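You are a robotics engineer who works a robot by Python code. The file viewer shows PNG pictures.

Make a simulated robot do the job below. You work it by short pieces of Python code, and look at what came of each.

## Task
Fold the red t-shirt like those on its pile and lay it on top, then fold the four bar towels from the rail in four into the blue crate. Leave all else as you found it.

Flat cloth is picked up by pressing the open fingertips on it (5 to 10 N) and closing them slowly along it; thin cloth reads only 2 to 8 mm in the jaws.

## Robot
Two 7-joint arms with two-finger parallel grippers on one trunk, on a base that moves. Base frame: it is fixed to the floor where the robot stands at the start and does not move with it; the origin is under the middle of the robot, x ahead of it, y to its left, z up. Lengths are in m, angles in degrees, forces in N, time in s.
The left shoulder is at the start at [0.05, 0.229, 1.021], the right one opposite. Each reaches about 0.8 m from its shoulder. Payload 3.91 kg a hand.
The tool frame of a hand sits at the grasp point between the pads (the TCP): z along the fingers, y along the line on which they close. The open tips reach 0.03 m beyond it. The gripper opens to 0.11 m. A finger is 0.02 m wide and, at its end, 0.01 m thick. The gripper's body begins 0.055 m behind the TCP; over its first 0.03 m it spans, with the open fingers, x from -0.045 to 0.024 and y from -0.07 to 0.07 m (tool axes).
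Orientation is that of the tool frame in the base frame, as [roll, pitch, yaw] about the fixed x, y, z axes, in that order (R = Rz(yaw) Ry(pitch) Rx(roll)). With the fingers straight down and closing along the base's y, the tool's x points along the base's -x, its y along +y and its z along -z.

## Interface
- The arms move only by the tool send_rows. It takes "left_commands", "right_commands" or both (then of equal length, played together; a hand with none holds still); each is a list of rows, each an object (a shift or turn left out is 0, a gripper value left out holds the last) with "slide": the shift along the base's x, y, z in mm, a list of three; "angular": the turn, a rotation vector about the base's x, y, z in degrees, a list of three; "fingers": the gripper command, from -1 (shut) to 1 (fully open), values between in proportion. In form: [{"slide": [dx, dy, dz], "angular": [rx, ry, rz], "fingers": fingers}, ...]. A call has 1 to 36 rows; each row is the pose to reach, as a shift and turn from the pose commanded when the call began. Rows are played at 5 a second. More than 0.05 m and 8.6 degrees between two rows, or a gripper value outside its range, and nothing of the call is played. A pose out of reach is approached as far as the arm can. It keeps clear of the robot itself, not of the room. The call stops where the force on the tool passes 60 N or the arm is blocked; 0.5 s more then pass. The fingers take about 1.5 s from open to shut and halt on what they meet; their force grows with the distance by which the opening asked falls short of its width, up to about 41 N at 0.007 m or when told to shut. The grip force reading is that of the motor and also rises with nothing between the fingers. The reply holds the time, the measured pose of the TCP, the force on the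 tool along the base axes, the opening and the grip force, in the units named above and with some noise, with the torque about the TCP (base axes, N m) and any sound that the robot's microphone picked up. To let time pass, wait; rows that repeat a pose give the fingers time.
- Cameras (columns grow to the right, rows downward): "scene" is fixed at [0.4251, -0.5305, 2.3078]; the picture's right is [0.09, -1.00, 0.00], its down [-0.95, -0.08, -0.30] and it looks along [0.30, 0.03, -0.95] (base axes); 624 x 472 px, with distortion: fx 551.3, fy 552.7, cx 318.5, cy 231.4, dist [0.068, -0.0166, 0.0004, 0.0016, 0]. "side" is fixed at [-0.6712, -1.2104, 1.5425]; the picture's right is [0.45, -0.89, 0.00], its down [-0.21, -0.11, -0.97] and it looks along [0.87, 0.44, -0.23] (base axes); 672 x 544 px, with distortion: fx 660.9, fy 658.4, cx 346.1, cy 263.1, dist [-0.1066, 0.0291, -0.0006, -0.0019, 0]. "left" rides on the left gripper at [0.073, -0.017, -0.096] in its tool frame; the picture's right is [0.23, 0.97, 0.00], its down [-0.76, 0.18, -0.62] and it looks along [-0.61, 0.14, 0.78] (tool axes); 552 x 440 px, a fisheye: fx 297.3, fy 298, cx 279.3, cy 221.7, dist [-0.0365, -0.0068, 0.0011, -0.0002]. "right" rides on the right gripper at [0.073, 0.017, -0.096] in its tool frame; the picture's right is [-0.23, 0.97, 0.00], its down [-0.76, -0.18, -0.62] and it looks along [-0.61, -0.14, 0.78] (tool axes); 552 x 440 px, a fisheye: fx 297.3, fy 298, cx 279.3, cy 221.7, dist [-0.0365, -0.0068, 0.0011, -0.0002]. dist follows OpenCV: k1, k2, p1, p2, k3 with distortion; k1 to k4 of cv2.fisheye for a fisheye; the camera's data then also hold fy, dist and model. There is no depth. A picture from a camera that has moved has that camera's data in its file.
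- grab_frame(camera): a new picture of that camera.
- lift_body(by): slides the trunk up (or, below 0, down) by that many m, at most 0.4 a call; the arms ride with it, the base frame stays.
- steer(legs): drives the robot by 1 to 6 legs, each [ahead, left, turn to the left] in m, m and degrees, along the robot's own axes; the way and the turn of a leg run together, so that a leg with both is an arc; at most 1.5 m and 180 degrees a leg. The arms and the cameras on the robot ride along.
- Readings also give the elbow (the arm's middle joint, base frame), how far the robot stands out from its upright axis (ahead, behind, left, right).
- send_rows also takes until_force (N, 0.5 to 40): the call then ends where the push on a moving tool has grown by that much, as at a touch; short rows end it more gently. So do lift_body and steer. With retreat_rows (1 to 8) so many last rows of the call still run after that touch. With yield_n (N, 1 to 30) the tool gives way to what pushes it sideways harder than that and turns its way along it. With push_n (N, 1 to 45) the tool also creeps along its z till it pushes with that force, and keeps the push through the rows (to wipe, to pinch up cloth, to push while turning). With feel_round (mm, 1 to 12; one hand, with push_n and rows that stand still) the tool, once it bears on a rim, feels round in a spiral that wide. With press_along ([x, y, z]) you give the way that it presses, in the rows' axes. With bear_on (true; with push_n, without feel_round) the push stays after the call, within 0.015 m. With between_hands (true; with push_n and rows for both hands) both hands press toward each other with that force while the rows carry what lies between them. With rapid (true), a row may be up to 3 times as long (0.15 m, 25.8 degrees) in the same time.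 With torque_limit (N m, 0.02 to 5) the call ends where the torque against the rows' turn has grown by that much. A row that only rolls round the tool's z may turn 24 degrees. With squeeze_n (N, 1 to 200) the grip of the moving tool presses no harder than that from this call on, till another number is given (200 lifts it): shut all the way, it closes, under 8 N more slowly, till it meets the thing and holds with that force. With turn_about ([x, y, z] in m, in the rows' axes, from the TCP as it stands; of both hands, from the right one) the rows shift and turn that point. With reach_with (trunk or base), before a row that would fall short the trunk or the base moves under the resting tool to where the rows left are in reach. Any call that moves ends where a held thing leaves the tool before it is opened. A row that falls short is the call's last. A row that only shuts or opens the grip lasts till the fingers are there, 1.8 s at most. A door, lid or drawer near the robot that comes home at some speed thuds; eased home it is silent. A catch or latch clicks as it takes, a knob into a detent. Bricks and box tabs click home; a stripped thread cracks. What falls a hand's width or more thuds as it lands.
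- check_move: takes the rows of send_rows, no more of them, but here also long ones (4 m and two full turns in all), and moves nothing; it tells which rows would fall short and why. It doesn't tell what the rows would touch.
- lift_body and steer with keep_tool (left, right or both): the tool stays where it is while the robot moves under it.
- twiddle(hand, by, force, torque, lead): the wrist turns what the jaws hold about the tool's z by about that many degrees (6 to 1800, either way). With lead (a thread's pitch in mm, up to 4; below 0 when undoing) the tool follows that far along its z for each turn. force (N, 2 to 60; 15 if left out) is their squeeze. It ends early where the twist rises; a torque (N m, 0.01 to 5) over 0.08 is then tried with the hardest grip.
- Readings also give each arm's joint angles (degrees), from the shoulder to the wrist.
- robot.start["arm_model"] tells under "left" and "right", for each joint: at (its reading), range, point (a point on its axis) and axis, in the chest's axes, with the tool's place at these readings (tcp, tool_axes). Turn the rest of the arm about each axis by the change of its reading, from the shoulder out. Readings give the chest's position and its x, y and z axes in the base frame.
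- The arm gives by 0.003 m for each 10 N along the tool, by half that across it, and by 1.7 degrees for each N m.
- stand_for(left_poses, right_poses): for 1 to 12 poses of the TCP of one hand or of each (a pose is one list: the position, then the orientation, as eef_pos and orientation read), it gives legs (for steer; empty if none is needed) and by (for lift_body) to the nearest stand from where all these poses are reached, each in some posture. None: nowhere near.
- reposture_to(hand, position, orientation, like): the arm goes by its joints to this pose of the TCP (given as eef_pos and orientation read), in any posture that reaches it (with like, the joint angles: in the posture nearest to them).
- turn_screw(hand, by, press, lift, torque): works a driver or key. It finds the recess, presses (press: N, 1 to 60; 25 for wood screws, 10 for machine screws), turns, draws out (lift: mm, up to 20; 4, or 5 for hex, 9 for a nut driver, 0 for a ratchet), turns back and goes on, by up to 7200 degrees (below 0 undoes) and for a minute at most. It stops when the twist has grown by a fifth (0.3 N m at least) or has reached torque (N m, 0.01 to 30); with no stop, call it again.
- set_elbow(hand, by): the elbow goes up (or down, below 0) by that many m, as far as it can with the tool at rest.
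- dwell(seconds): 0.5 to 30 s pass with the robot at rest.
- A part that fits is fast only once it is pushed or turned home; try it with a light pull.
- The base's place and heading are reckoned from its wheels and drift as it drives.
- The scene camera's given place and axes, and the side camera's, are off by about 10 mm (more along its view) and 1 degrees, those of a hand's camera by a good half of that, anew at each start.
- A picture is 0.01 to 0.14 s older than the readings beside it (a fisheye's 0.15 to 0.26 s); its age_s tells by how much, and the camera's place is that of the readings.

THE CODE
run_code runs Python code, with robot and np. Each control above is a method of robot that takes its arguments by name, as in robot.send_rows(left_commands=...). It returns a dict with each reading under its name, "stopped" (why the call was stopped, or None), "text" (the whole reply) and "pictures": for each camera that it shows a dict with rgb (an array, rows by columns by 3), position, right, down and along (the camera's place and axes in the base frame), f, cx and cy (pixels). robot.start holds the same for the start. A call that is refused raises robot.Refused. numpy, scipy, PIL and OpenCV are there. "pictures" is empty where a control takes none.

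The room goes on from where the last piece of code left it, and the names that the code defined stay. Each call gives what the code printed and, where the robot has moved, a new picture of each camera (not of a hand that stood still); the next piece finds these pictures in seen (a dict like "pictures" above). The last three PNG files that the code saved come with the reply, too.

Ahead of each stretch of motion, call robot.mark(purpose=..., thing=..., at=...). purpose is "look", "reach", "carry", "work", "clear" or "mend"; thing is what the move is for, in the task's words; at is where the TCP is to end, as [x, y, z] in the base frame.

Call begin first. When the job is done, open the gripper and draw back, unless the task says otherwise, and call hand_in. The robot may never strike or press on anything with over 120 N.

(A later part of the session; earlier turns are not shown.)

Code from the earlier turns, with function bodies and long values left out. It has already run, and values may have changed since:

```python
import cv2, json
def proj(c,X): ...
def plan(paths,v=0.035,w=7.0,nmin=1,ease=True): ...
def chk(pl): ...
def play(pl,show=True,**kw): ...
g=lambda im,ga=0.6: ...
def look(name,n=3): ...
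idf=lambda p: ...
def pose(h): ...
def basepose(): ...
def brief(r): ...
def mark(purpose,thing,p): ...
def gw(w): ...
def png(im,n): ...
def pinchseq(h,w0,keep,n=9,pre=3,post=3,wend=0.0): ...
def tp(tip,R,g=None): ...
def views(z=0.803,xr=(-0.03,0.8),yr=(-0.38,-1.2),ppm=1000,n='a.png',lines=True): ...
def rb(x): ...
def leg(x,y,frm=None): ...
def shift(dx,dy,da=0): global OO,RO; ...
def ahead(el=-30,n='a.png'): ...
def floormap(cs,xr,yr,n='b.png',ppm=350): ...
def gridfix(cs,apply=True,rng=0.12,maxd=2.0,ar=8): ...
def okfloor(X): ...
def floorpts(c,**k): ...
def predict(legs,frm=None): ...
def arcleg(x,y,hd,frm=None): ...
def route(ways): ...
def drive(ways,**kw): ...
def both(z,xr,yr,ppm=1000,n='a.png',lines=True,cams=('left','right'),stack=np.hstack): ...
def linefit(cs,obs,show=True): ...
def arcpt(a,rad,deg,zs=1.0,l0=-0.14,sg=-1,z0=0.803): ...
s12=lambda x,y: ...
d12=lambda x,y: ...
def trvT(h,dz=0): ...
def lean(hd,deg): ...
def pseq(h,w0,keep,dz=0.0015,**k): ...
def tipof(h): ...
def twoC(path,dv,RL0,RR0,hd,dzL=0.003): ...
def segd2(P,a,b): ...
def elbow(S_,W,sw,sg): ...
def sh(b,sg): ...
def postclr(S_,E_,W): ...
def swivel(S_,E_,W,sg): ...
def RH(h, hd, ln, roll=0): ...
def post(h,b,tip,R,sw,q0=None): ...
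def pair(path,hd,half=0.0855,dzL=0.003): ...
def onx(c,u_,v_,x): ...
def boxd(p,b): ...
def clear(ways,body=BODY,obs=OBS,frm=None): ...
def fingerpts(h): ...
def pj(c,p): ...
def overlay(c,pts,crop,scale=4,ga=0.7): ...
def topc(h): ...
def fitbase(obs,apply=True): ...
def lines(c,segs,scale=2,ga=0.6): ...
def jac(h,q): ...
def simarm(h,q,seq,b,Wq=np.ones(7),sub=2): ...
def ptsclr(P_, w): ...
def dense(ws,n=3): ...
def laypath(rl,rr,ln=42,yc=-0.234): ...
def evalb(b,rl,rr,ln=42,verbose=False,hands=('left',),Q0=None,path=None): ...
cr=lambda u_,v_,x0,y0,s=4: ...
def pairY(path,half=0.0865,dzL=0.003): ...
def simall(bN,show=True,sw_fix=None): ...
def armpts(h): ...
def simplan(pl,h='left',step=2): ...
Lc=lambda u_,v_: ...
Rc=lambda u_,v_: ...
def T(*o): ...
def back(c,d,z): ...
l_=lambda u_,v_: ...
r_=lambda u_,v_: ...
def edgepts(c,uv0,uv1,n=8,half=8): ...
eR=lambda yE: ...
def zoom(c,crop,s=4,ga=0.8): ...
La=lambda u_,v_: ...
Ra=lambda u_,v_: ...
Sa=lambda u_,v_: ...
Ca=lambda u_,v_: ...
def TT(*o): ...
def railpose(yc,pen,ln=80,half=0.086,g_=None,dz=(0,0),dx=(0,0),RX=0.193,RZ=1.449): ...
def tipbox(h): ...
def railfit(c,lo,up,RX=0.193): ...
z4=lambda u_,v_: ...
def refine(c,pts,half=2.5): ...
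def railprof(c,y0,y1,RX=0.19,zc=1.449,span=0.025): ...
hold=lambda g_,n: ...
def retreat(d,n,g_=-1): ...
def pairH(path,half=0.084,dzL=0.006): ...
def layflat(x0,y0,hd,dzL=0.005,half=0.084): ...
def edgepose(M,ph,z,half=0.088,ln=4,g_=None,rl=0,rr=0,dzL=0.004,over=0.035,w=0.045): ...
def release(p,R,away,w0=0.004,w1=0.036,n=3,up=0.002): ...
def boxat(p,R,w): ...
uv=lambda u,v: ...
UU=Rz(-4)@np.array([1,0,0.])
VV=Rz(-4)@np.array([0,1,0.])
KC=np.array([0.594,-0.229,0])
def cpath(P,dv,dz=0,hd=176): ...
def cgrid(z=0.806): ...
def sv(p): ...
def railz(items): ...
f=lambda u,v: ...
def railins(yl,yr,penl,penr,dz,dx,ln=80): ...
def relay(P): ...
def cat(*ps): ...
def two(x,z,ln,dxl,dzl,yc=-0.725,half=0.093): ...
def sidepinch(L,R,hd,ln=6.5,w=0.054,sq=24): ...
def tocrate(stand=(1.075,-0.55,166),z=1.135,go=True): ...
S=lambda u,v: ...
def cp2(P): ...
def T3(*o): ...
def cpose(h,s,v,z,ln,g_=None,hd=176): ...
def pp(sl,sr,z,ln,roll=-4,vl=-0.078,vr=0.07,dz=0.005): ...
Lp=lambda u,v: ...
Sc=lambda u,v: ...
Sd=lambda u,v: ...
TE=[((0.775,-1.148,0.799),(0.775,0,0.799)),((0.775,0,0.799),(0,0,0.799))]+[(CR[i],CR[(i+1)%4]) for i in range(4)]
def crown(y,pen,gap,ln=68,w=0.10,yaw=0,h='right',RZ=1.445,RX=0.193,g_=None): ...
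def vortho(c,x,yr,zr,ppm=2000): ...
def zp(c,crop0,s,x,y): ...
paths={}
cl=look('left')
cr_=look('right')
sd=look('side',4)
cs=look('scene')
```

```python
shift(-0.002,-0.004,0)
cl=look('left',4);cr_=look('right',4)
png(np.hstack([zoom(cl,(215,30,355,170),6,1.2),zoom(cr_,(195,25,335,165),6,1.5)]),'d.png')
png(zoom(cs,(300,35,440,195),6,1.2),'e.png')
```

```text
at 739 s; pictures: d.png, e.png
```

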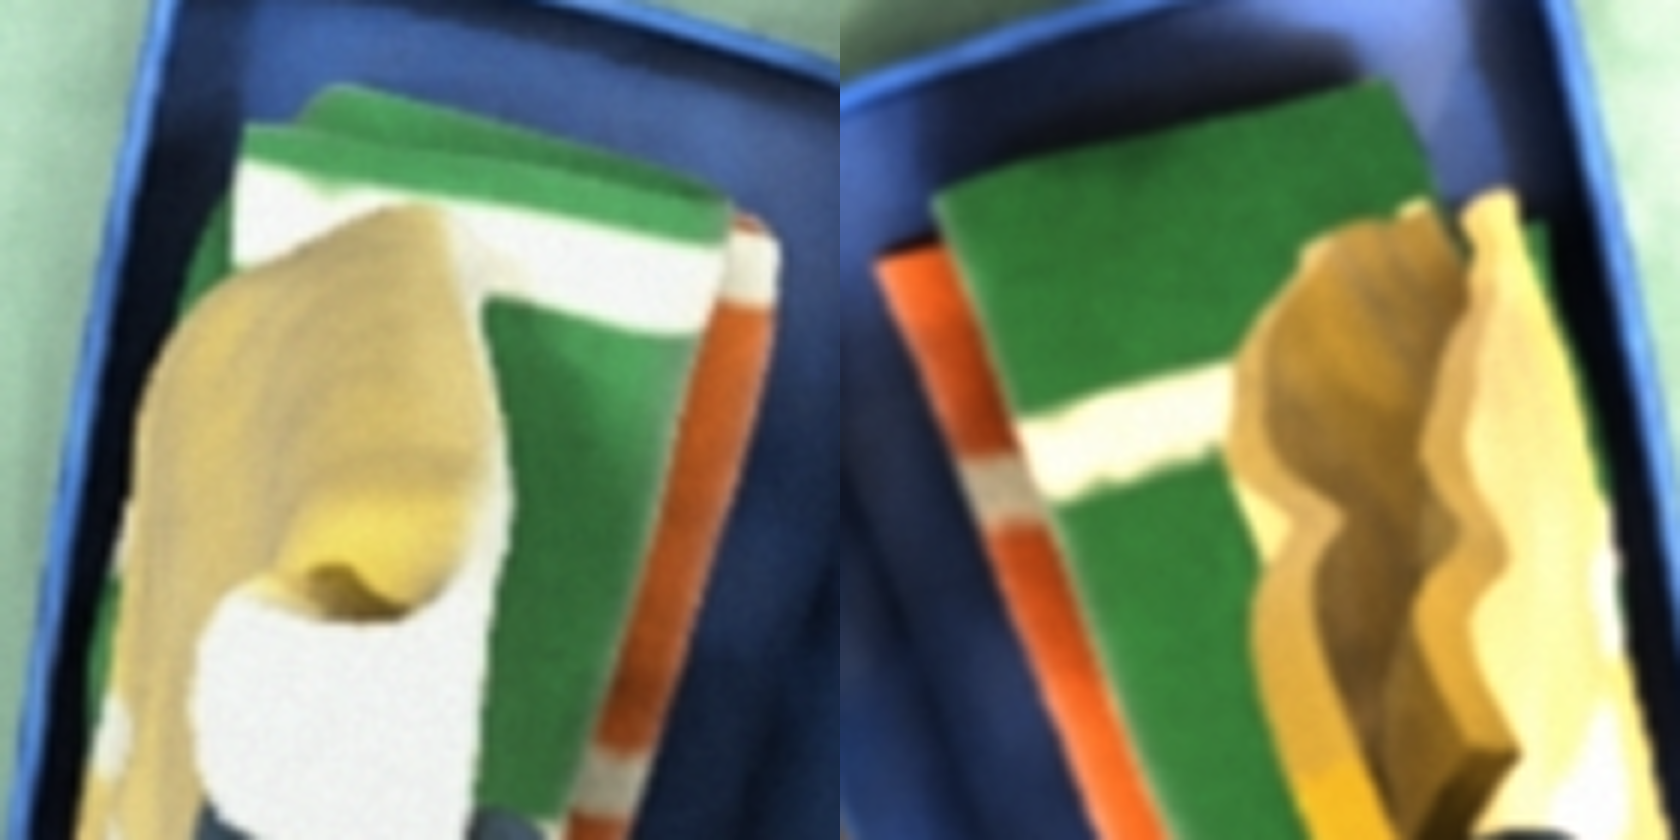

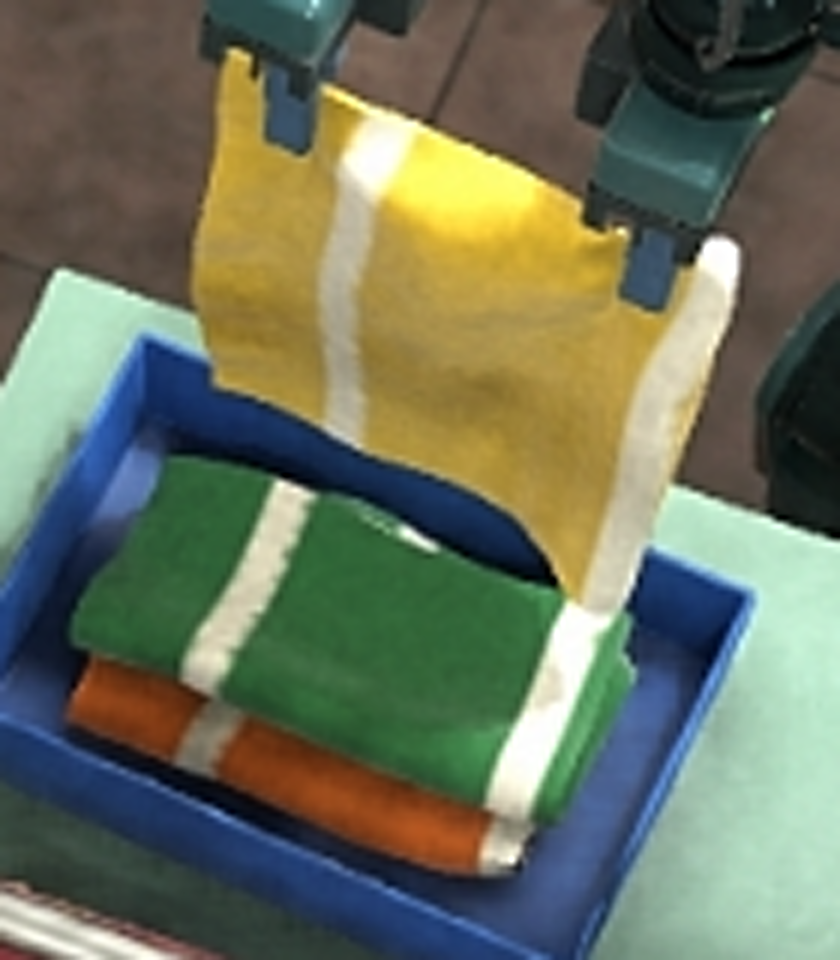

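```python
L_=lambda x,y: zp(cl,(215,30),6,x,y); R_=lambda x,y: zp(cr_,(195,25),6,x-840,y); S_=lambda x,y: zp(sd,(350,220),6,x,y); C_=lambda x,y: zp(cs,(300,35),6,x,y)
print('fold corner',T3(L_(425,205),S_(650,575),C_(605,612)))
print('N corner',T3(R_(1420,205),S_(357,470),C_(213,385)))
print('F corner',T3(R_(1490,192),S_(380,500)))
print('N stripe bottom',T3(S_(455,508),C_(347,440)))
print('green +y near',T3(R_(1380,80),C_(168,458),S_(315,600)))
print('green +y far',T3(R_(938,200),C_(75,630),S_(190,632)))
print('green stripe near',T3(C_(297,487),S_(415,607)))
print('green stripe far',T3(R_(1035,455),C_(203,675),S_(285,655)))
print('green -y near',T3(L_(240,162),C_(608,615),S_(675,678)))
print('green -y far',T3(L_(722,250),C_(535,800),S_(562,715)))
print(sv(tipof('left')),sv(tipof('right')))
```

```text
fold corner (array([ 0.0474, -0.1064,  0.9169]), array([0.003 , 0.0026, 0.0043]))
N corner (array([0.0702, 0.1061, 0.9223]), array([0.0036, 0.0012, 0.0024]))
F corner (array([0.084 , 0.1014, 0.9036]), array([0.001, 0.001]))
N stripe bottom (array([0.0729, 0.0403, 0.9155]), array([0.0004, 0.0004]))
green +y near (array([0.0641, 0.1271, 0.8454]), array([0.0032, 0.0014, 0.0026]))
green +y far (array([-0.0391,  0.126 ,  0.8504]), array([0.0027, 0.0029, 0.0011]))
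green stripe near (array([0.0715, 0.0633, 0.8552]), array([0.0015, 0.0015]))
green stripe far (array([-0.0357,  0.0595,  0.8541]), array([0.0035, 0.0024, 0.0014]))
green -y near (array([ 0.0808, -0.1012,  0.8528]), array([0.0031, 0.0041, 0.0022]))
green -y far (array([-0.0282, -0.1099,  0.8638]), array([0.0028, 0.0043, 0.0042]))
[ 0.0739 -0.0801  1.1383] [0.0748 0.075  1.1345]
at 739 s; pictures: none, as the robot has not moved
```

```python
half=0.0775
P=[(0.056,0.004,1.095,3,183),(0.047,0.006,1.070,3,185),(0.025,0.006,1.056,7,183),(0.004,0.006,1.037,10,180.5)]
pl=plan(pairH(cp2(P),half,0.004),v=0.016); t=chk(pl); print(len(pl['left']),t)
def cview():
    global cl,cr_,sd,cs
    cl=look('left');cr_=look('right'); sd=look('side',4); cs=look('scene')
    png(np.hstack([g(cl['rgb'],1.1),g(cr_['rgb'],1.2)]),'a.png')
    png(np.hstack([zoom(sd,(350,220,510,380),5),zoom(cs,(285,45,445,205),5,1.1)]),'b.png')
if t.startswith('every'):
    mark('work','yellow bar towel',KC+UU*0.05+[0,0,0.91])
    r=play(pl); cview()
```

```text
10 every row is in reach
t=741.8 stop=None
 l T[ 0.604  -0.3011  1.0728] rpyT[170.   -0.2 -89.5] F[ 0.4 -0.1 -0.5] w=0.0072 gf=27.2 elbT[ 0.71 -0.59  1.27] q[87, -16, -91, 48, 78, -86, -10]
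 r T[ 0.6027 -0.1465  1.0688] rpyT[-170.     0.1   90.6] F[ 0.4  0.4 -0.6] w=0.0051 gf=24.7 elbT[ 0.92 -0.06  1.31] q[99, 46, -109, 83, 94, -69, -69]
 baseT [  1.077  -0.556 165.496   1.285] out [0.61, 0.3, 0.3, 0.51]
 left joints allow a turn about the tool's z of: [160.0, -180.0] | right joints allow a turn about the tool's z of: [240.0, -100.0] | stops so far: 2
at 742 s; pictures: scene, right, left, side, a.png, b.png
```

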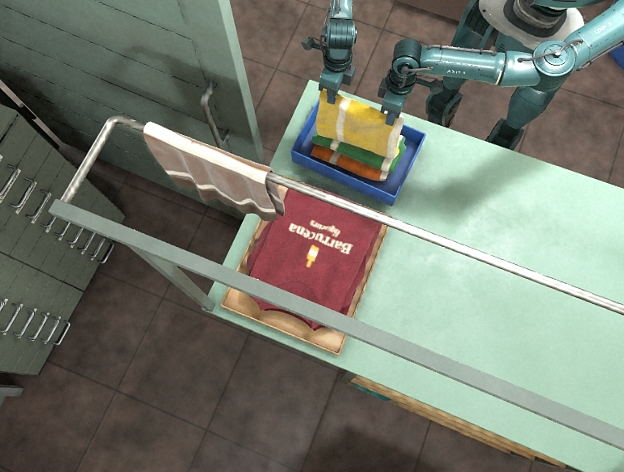

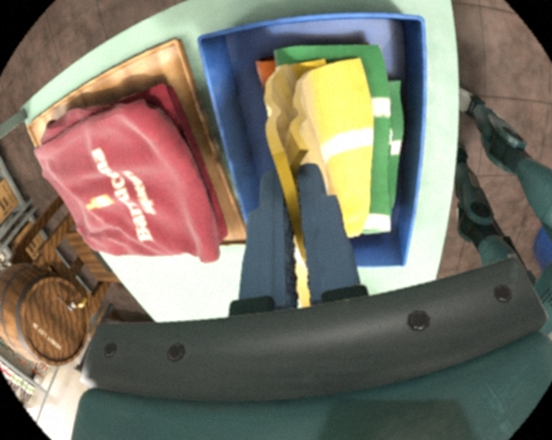

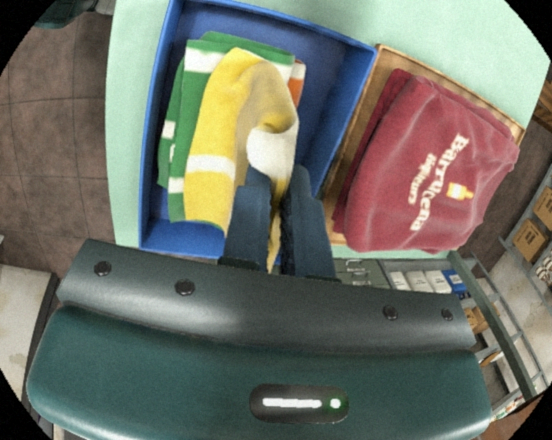

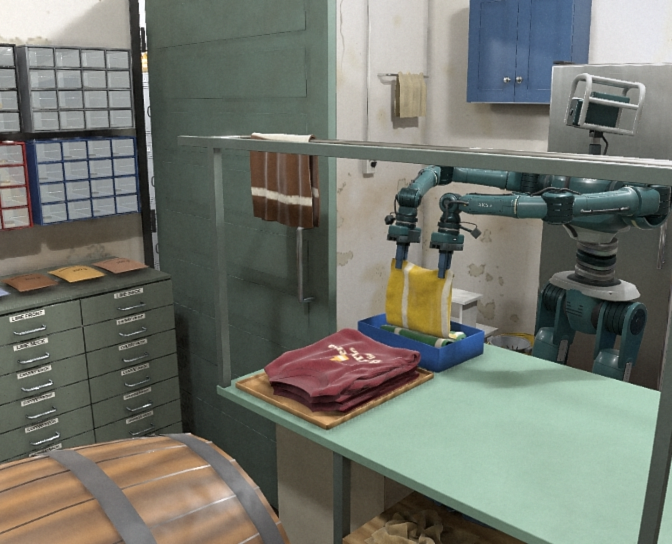

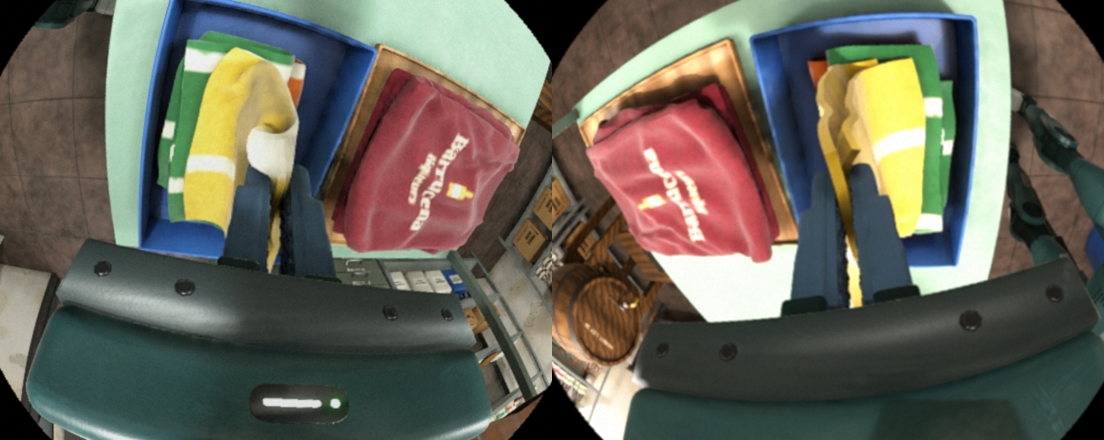

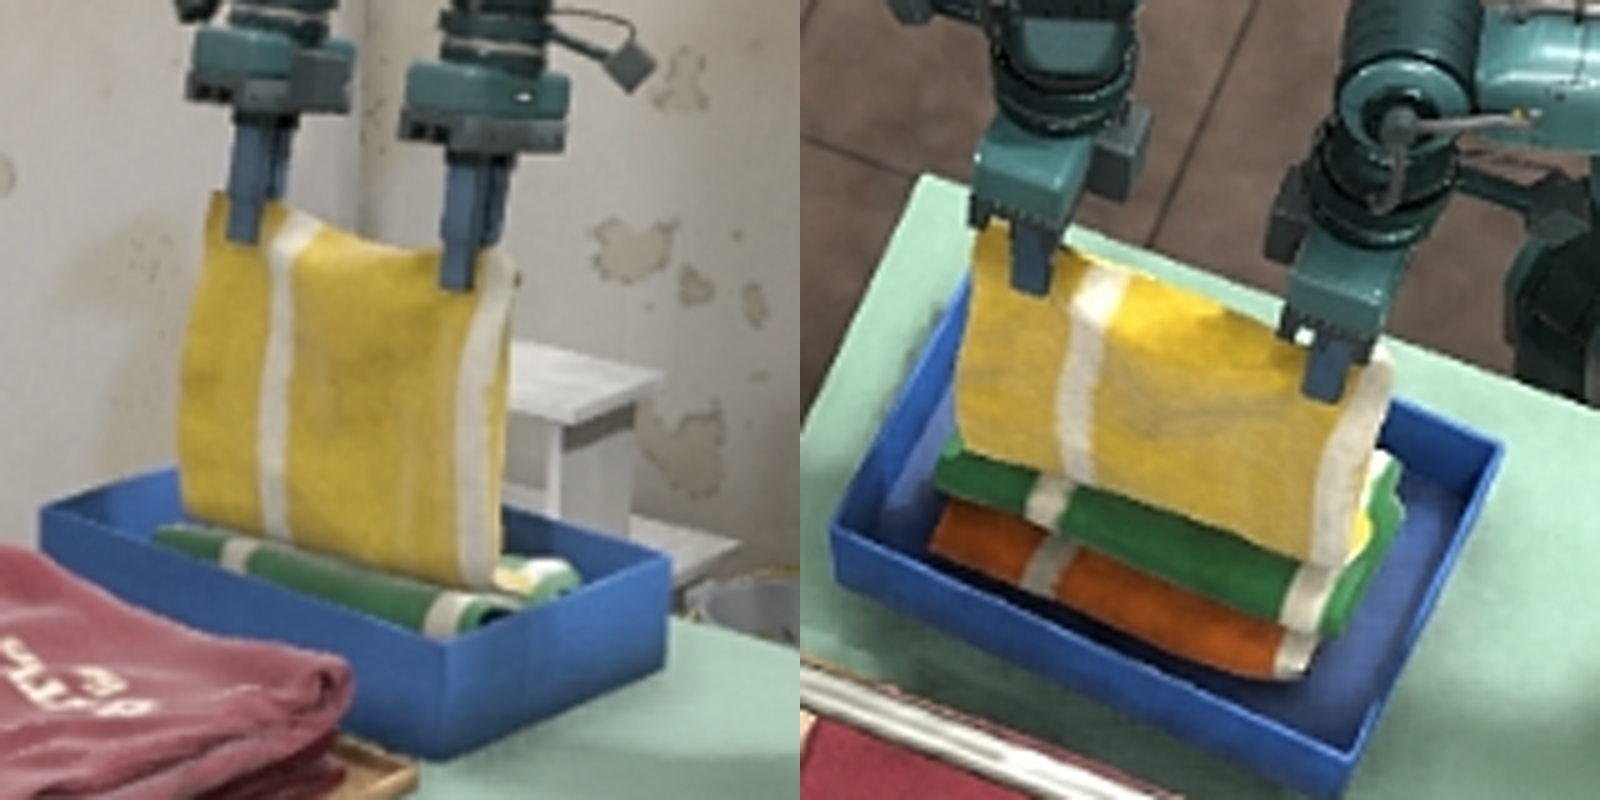

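```python
def cortho(c,z,ppm=1800,sr=(-0.115,0.115),vr=(0.17,-0.17)):
    ss=np.arange(sr[1],sr[0],-1/ppm); vs=np.arange(vr[0],vr[1],-1/ppm); Vg,Sg=np.meshgrid(vs,ss)
    Pn=KC[None]*[1,1,0]+Sg.reshape(-1,1)*UU+Vg.reshape(-1,1)*VV+[0,0,z]
    if c.get('model')=='fisheye': q=np.array(proj(c,Pn)).reshape(-1,2)
    else:
        Q=(Pn-c['position'])@np.array([c['right'],c['down'],c['along']]).T; x_=Q[:,0]/Q[:,2];y_=Q[:,1]/Q[:,2];r2=x_*x_+y_*y_;k=c['dist']; gg=1+k[0]*r2+k[1]*r2*r2
        q=np.stack([c['cx']+c['f']*(x_*gg+2*k[2]*x_*y_+k[3]*(r2+2*x_*x_)),c['cy']+c['fy']*(y_*gg+k[2]*(r2+2*y_*y_)+2*k[3]*x_*y_)],1)
    im=cv2.remap(c['rgb'],q[:,0].reshape(Vg.shape).astype(np.float32),q[:,1].reshape(Vg.shape).astype(np.float32),cv2.INTER_CUBIC); ov=im.copy()
    for z_ in np.arange(-0.1,0.101,0.02):
        r_=int(round((sr[1]-z_)*ppm)); cv2.line(ov,(0,r_),(im.shape[1],r_),(255,255,255),1)
        for I in (im,ov): cv2.putText(I,'%.2f'%z_,(2,r_-2),0,.45,(0,255,255),1)
    for y_ in np.arange(-0.15,0.151,0.05):
        r_=int(round((vr[0]-y_)*ppm)); cv2.line(ov,(r_,0),(r_,im.shape[0]),(255,255,255),1)
        for I in (im,ov): cv2.putText(I,'%.2f'%y_,(r_+2,12),0,.45,(0,255,255),1)
    return cv2.addWeighted(im,.7,ov,.3,0)
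png(np.hstack([cortho(cr_,0.86,2200),cortho(cl,0.86,2200)]),'c.png')
```

```text
at 742 s; pictures: c.png
```

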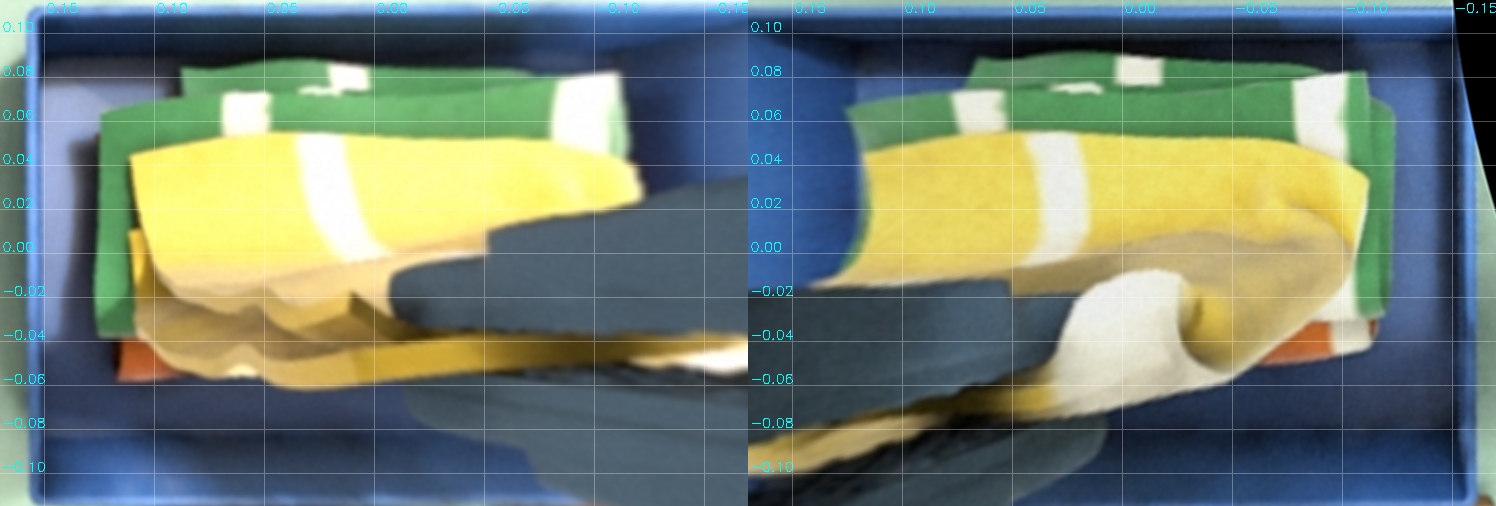

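```python
P=[(0.03,0.008,1.072,7,182),(0.058,0.010,1.094,4,183),(0.069,0.011,1.078,3,183.5),(0.066,0.011,1.060,4,183.5),(0.046,0.011,1.047,7,182),(0.022,0.011,1.030,10,180)]
pl=plan(pairH(cp2(P),half,0.004),v=0.014); t=chk(pl); print(len(pl['left']),t)
if t.startswith('every'):
    mark('mend','yellow bar towel',KC+UU*0.022+[0,0,1.06])
    r=play(pl); cview(); png(np.hstack([cortho(cr_,0.86,2200),cortho(cl,0.86,2200)]),'c.png')
```

```text
14 every row is in reach
t=745.7 stop=None
 l T[ 0.622  -0.2971  1.0635] rpyT[170.2   0.3 -90. ] F[ 0.2 -0.1 -0.3] w=0.0072 gf=27.2 elbT[ 0.71 -0.59  1.27] q[87, -16, -93, 52, 79, -85, -7]
 r T[ 0.6217 -0.1428  1.0593] rpyT[-170.1   -0.1   90. ] F[ 0.7  0.7 -0.9] w=0.0051 gf=23.8 elbT[ 0.93 -0.05  1.31] q[98, 50, -109, 88, 92, -68, -67]
 baseT [  1.077  -0.556 165.496   1.285] out [0.59, 0.3, 0.3, 0.52]
 left joints allow a turn about the tool's z of: [160.0, -180.0] | right joints allow a turn about the tool's z of: [240.0, -100.0] | stops so far: 2
at 746 s; pictures: scene, right, left, side, a.png, b.png, c.png
```

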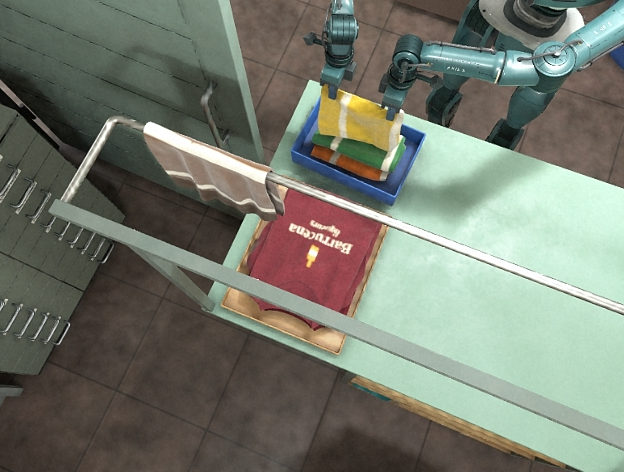

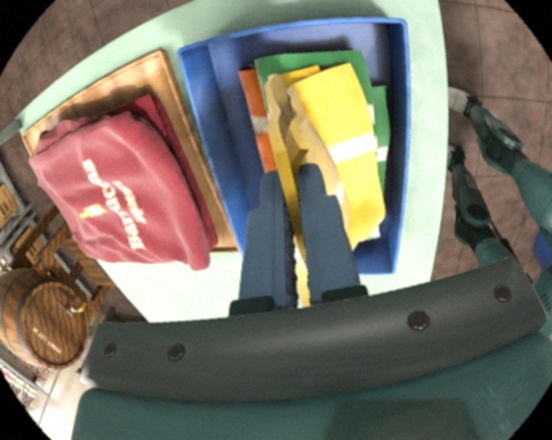

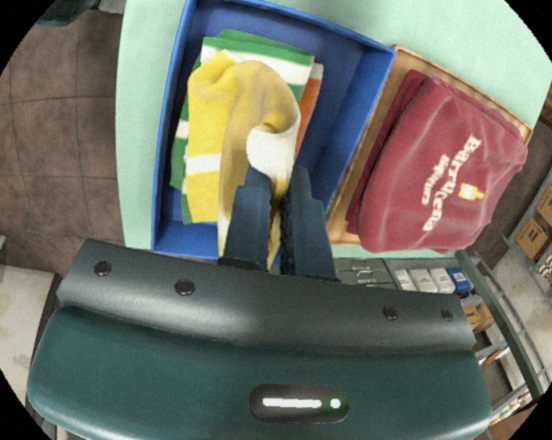

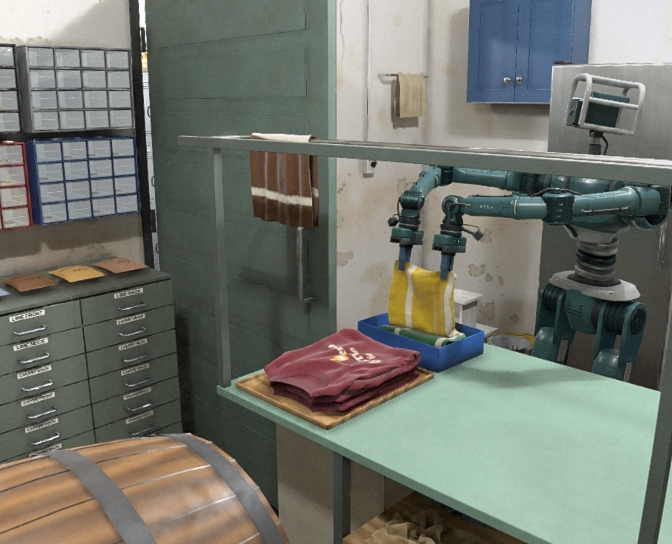

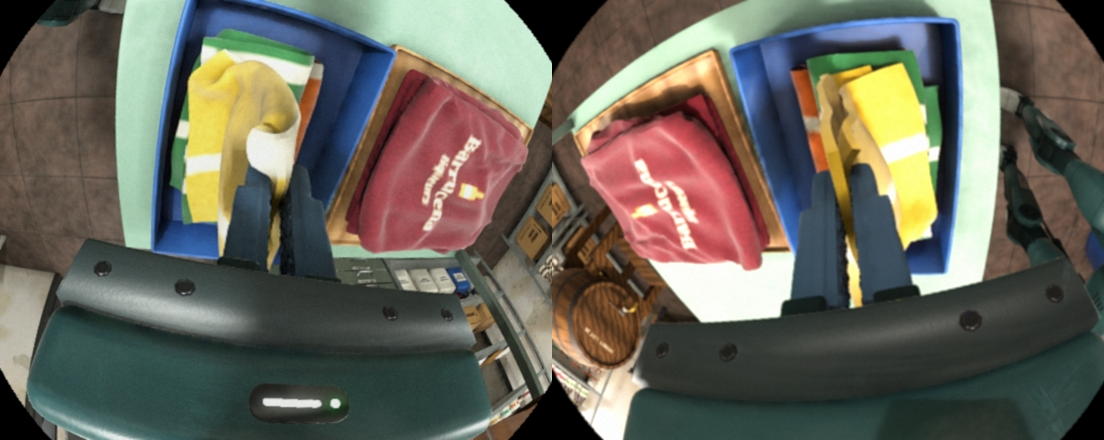

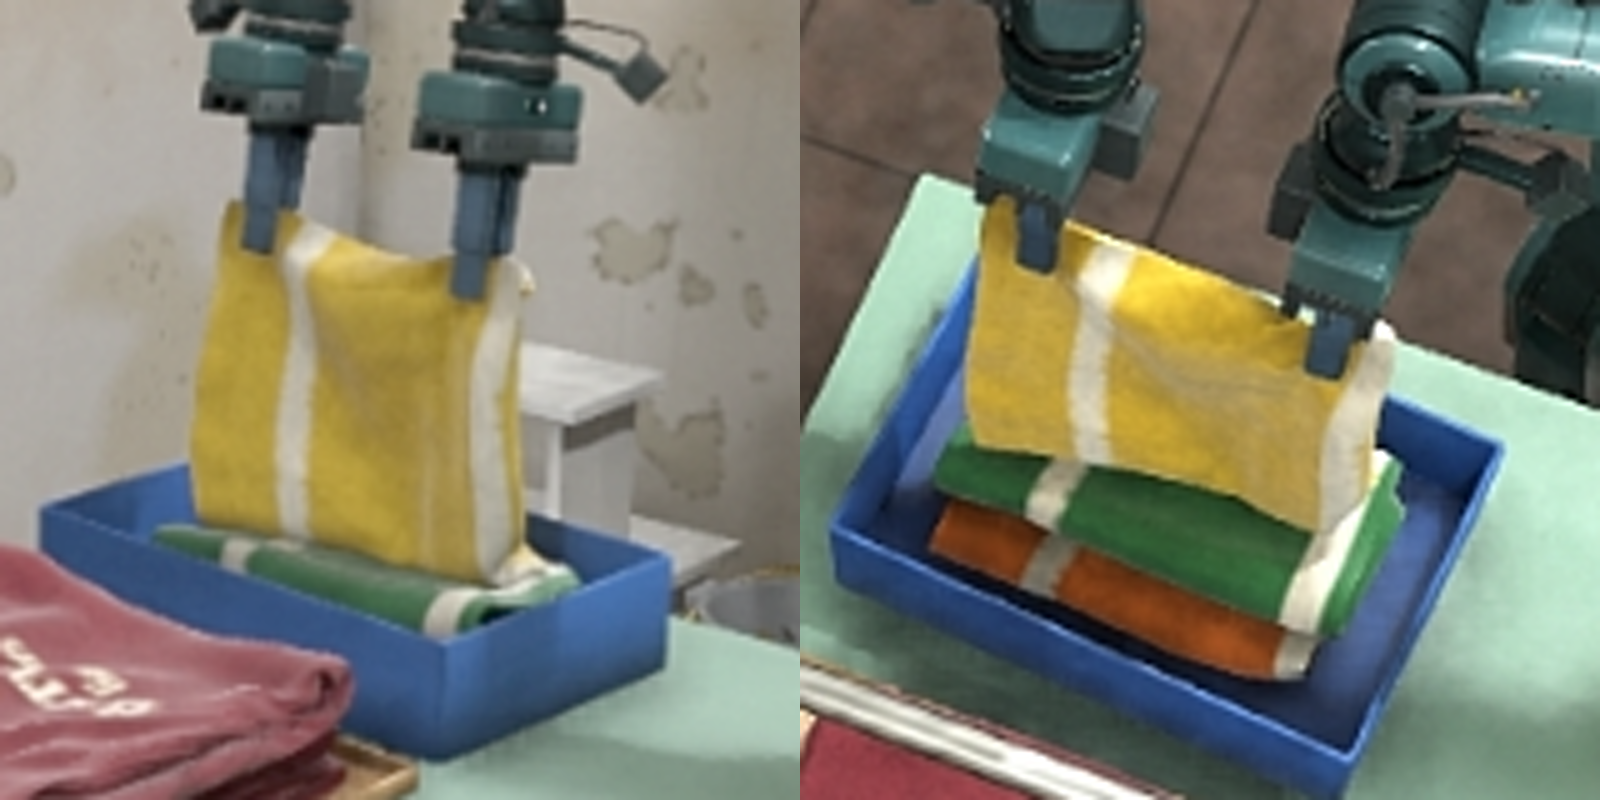

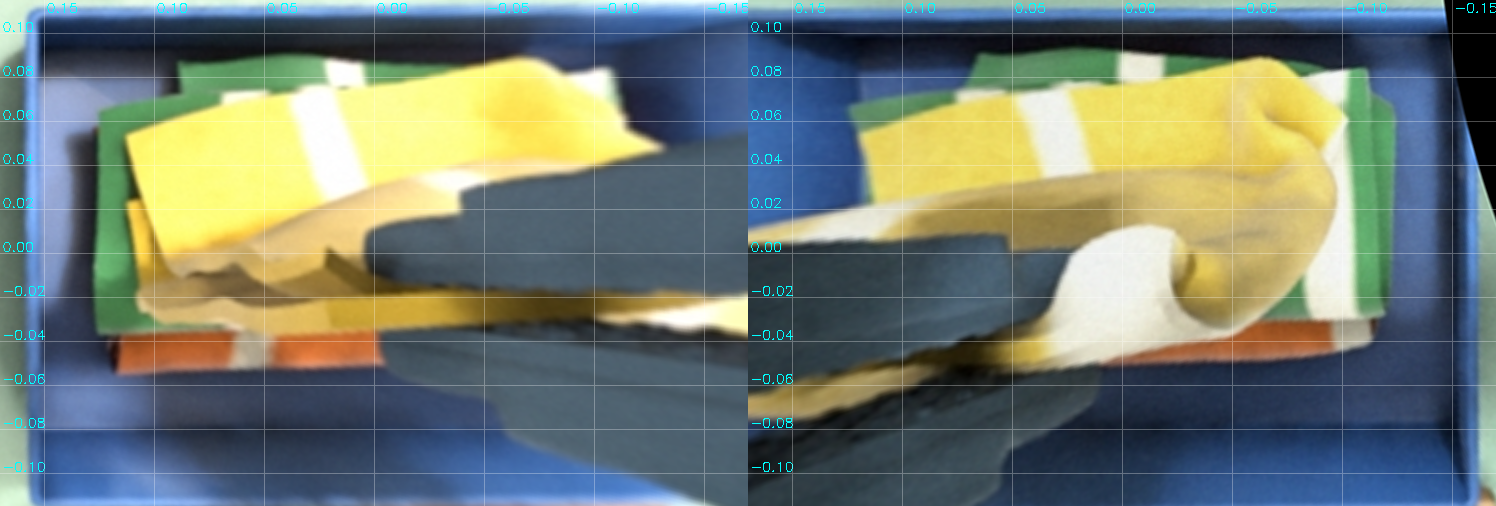

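```python
P=[(-0.018,0.011,1.008,15,178),(-0.062,0.011,0.976,21,176)]
pl=plan(pairH(cp2(P),half,0.004),v=0.016); t=chk(pl); print(len(pl['left']),t)
if t.startswith('every'):
    mark('work','yellow bar towel',KC+UU*0.04+[0,0,0.91])
    r=play(pl); cview(); png(np.hstack([cortho(cr_,0.86,2200),cortho(cl,0.86,2200)]),'c.png')
```

```text
8 every row is in reach
t=748.1 stop=None
 l T[ 0.5383 -0.2912  1.0077] rpyT[158.9  -0.2 -94. ] F[ 0.2 -0.2 -0.6] w=0.0072 gf=26.9 elbT[ 0.74 -0.56  1.24] q[80, -24, -98, 27, 70, -71, -23]
 r T[ 0.5493 -0.1368  1.0041] rpyT[-159.     0.1   85.9] F[ 0.9  0.1 -1.1] w=0.0051 gf=24.3 elbT[ 0.9  -0.08  1.28] q[90, 41, -109, 74, 86, -52, -64]
 baseT [  1.076  -0.556 165.496   1.285] out [0.65, 0.3, 0.3, 0.49]
 left joints allow a turn about the tool's z of: [150.0, -190.0] | right joints allow a turn about the tool's z of: [230.0, -100.0] | stops so far: 2
at 748 s; pictures: scene, right, left, side, a.png, b.png, c.png
```

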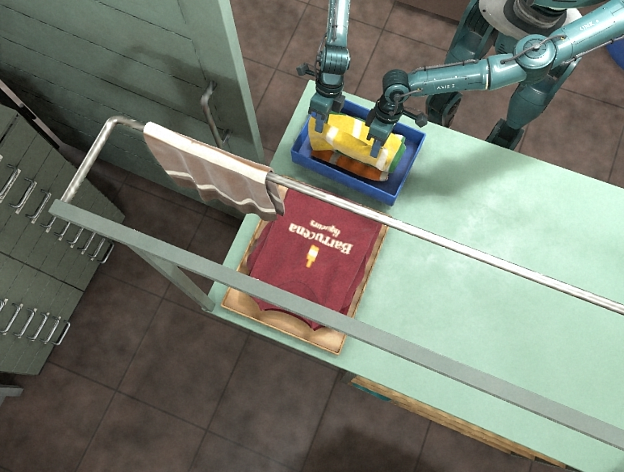

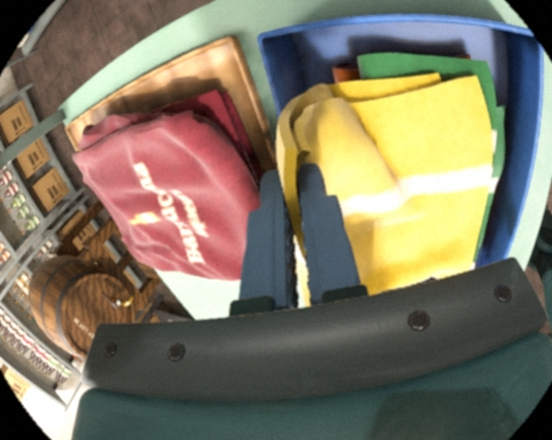

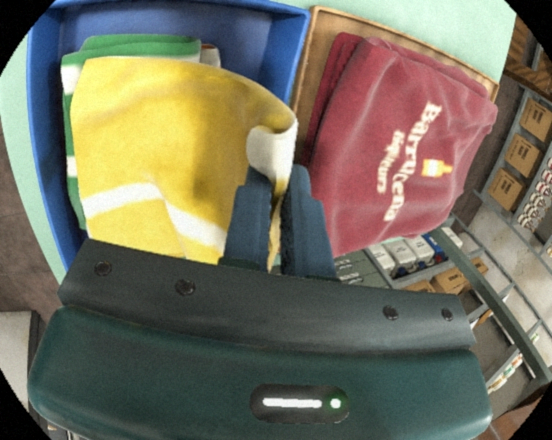

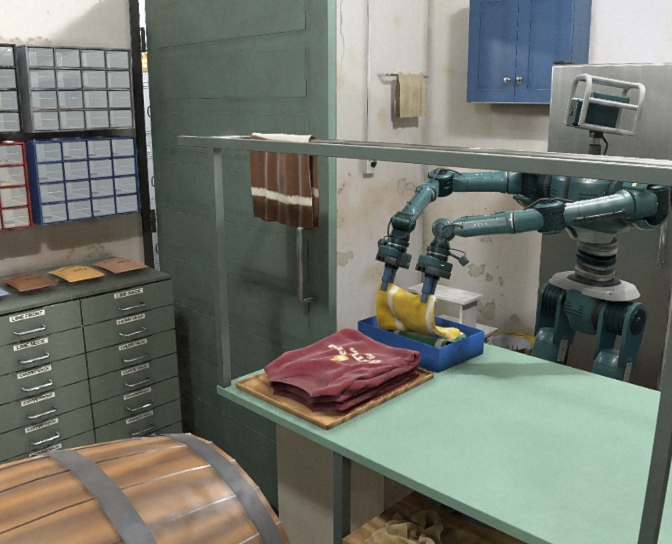

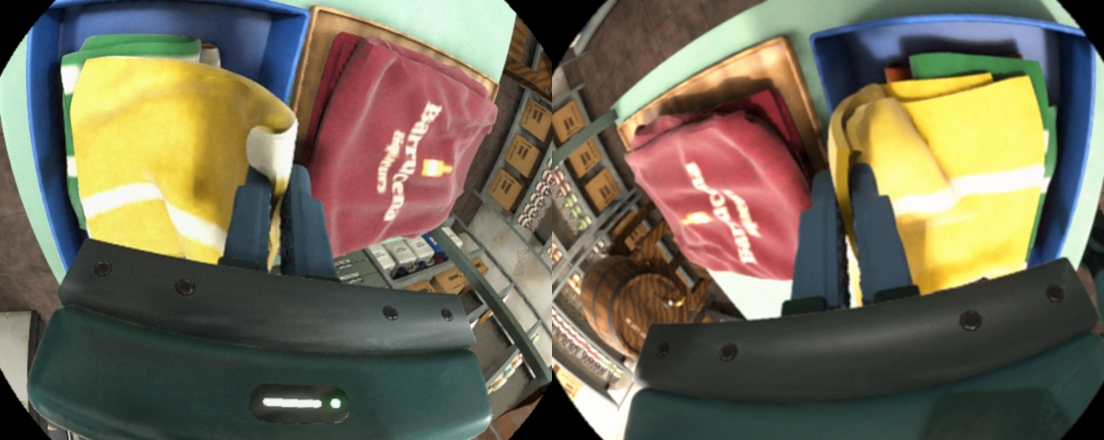

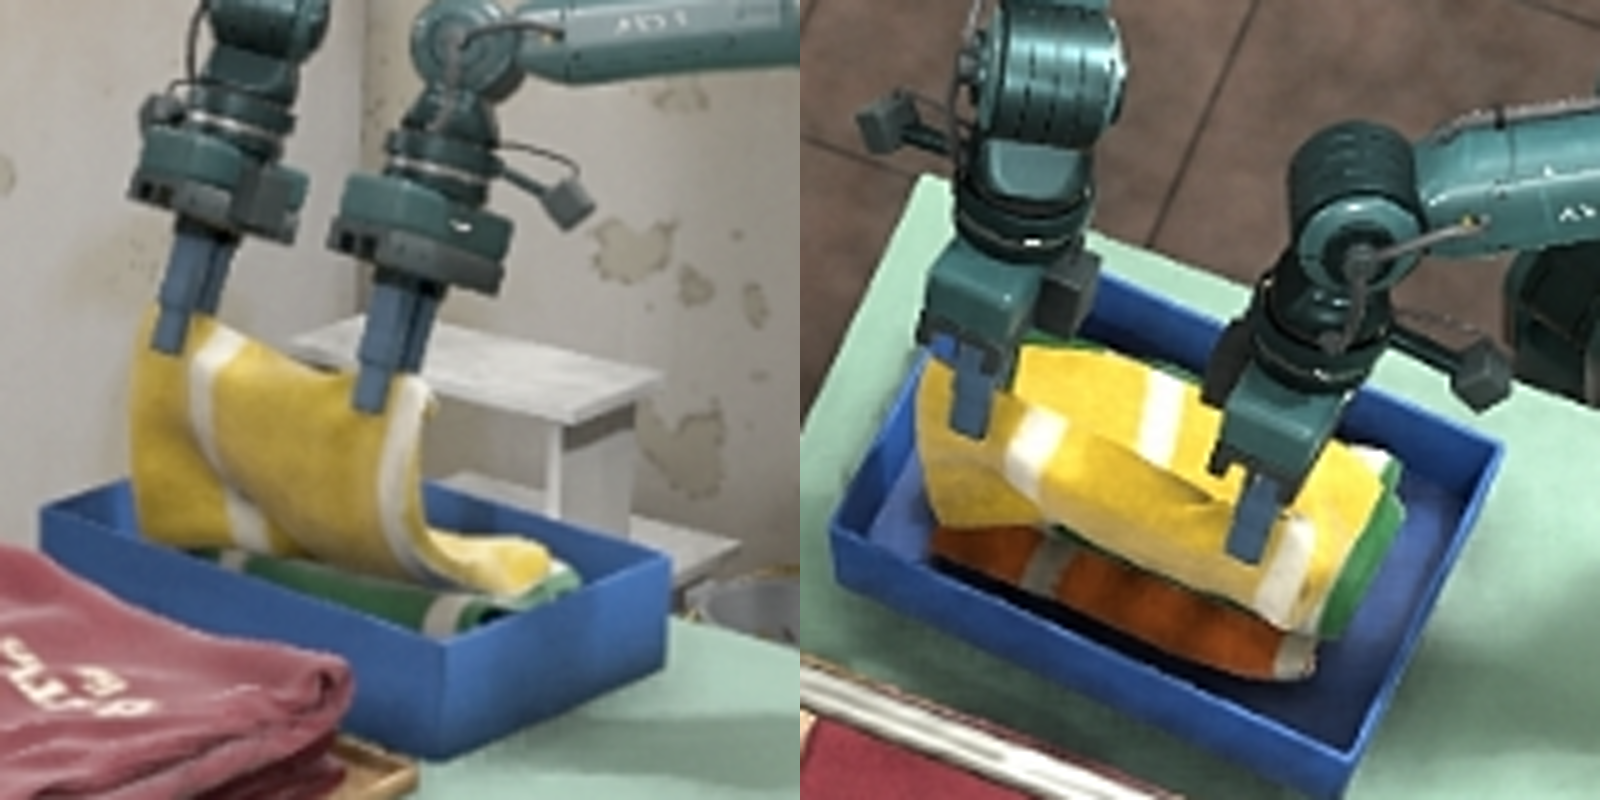

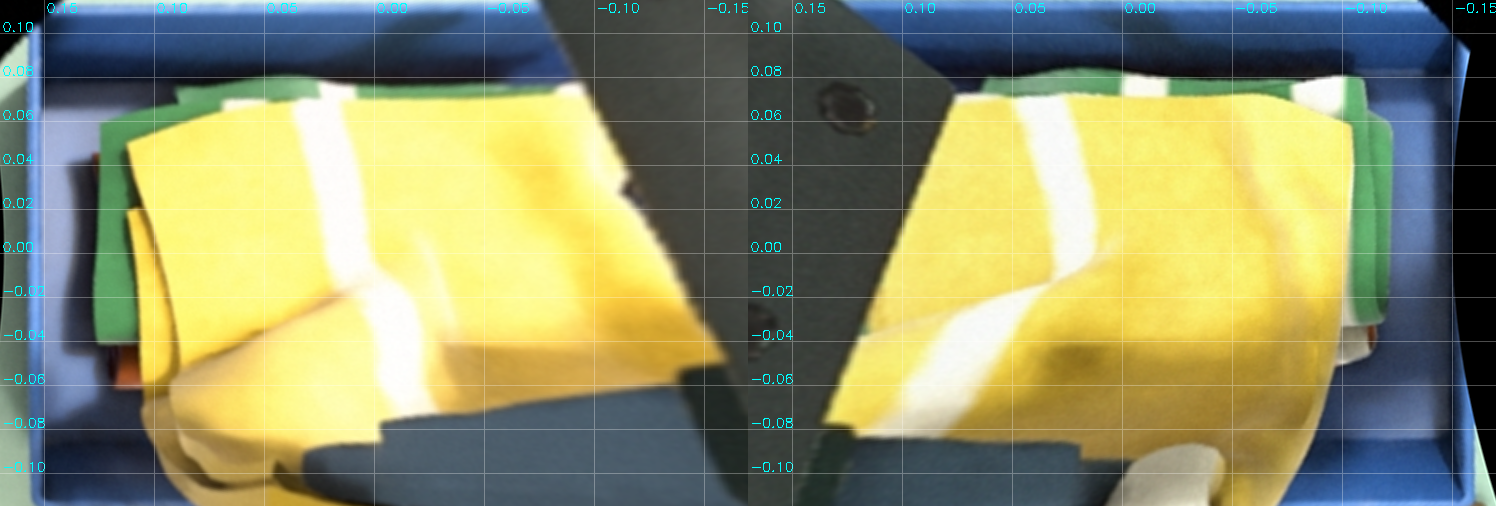

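```python
P=[(-0.042,0.011,0.943,20,177),(0.0,0.010,0.909,16,179),(0.032,0.009,0.887,11,180.5)]
pl=plan(pairH(cp2(P),half,0.005),v=0.018); t=chk(pl); print(len(pl['left']),t)
if t.startswith('every'):
    r=play(pl); cview(); png(np.hstack([cortho(cr_,0.868,2200),cortho(cl,0.868,2200)]),'c.png')
```

```text
9 every row is in reach
t=750.3 stop=None
 l T[ 0.633  -0.2996  0.9219] rpyT[168.8   0.2 -89.7] F[ 0.1 -0.3 -0.4] w=0.0072 gf=27.0 elbT[ 0.74 -0.58  1.19] q[71, -19, -99, 43, 67, -74, -7]
 r T[ 0.6316 -0.1439  0.917 ] rpyT[-168.8   -0.3   90.6] F[ 0.3  0.5 -0.7] w=0.0051 gf=24.5 elbT[ 0.92 -0.06  1.25] q[83, 46, -114, 82, 83, -51, -65]
 baseT [  1.076  -0.556 165.496   1.285] out [0.58, 0.3, 0.3, 0.51]
 left joints allow a turn about the tool's z of: [160.0, -180.0] | right joints allow a turn about the tool's z of: [240.0, -100.0] | stops so far: 2
at 750 s; pictures: scene, right, left, side, a.png, b.png, c.png
```

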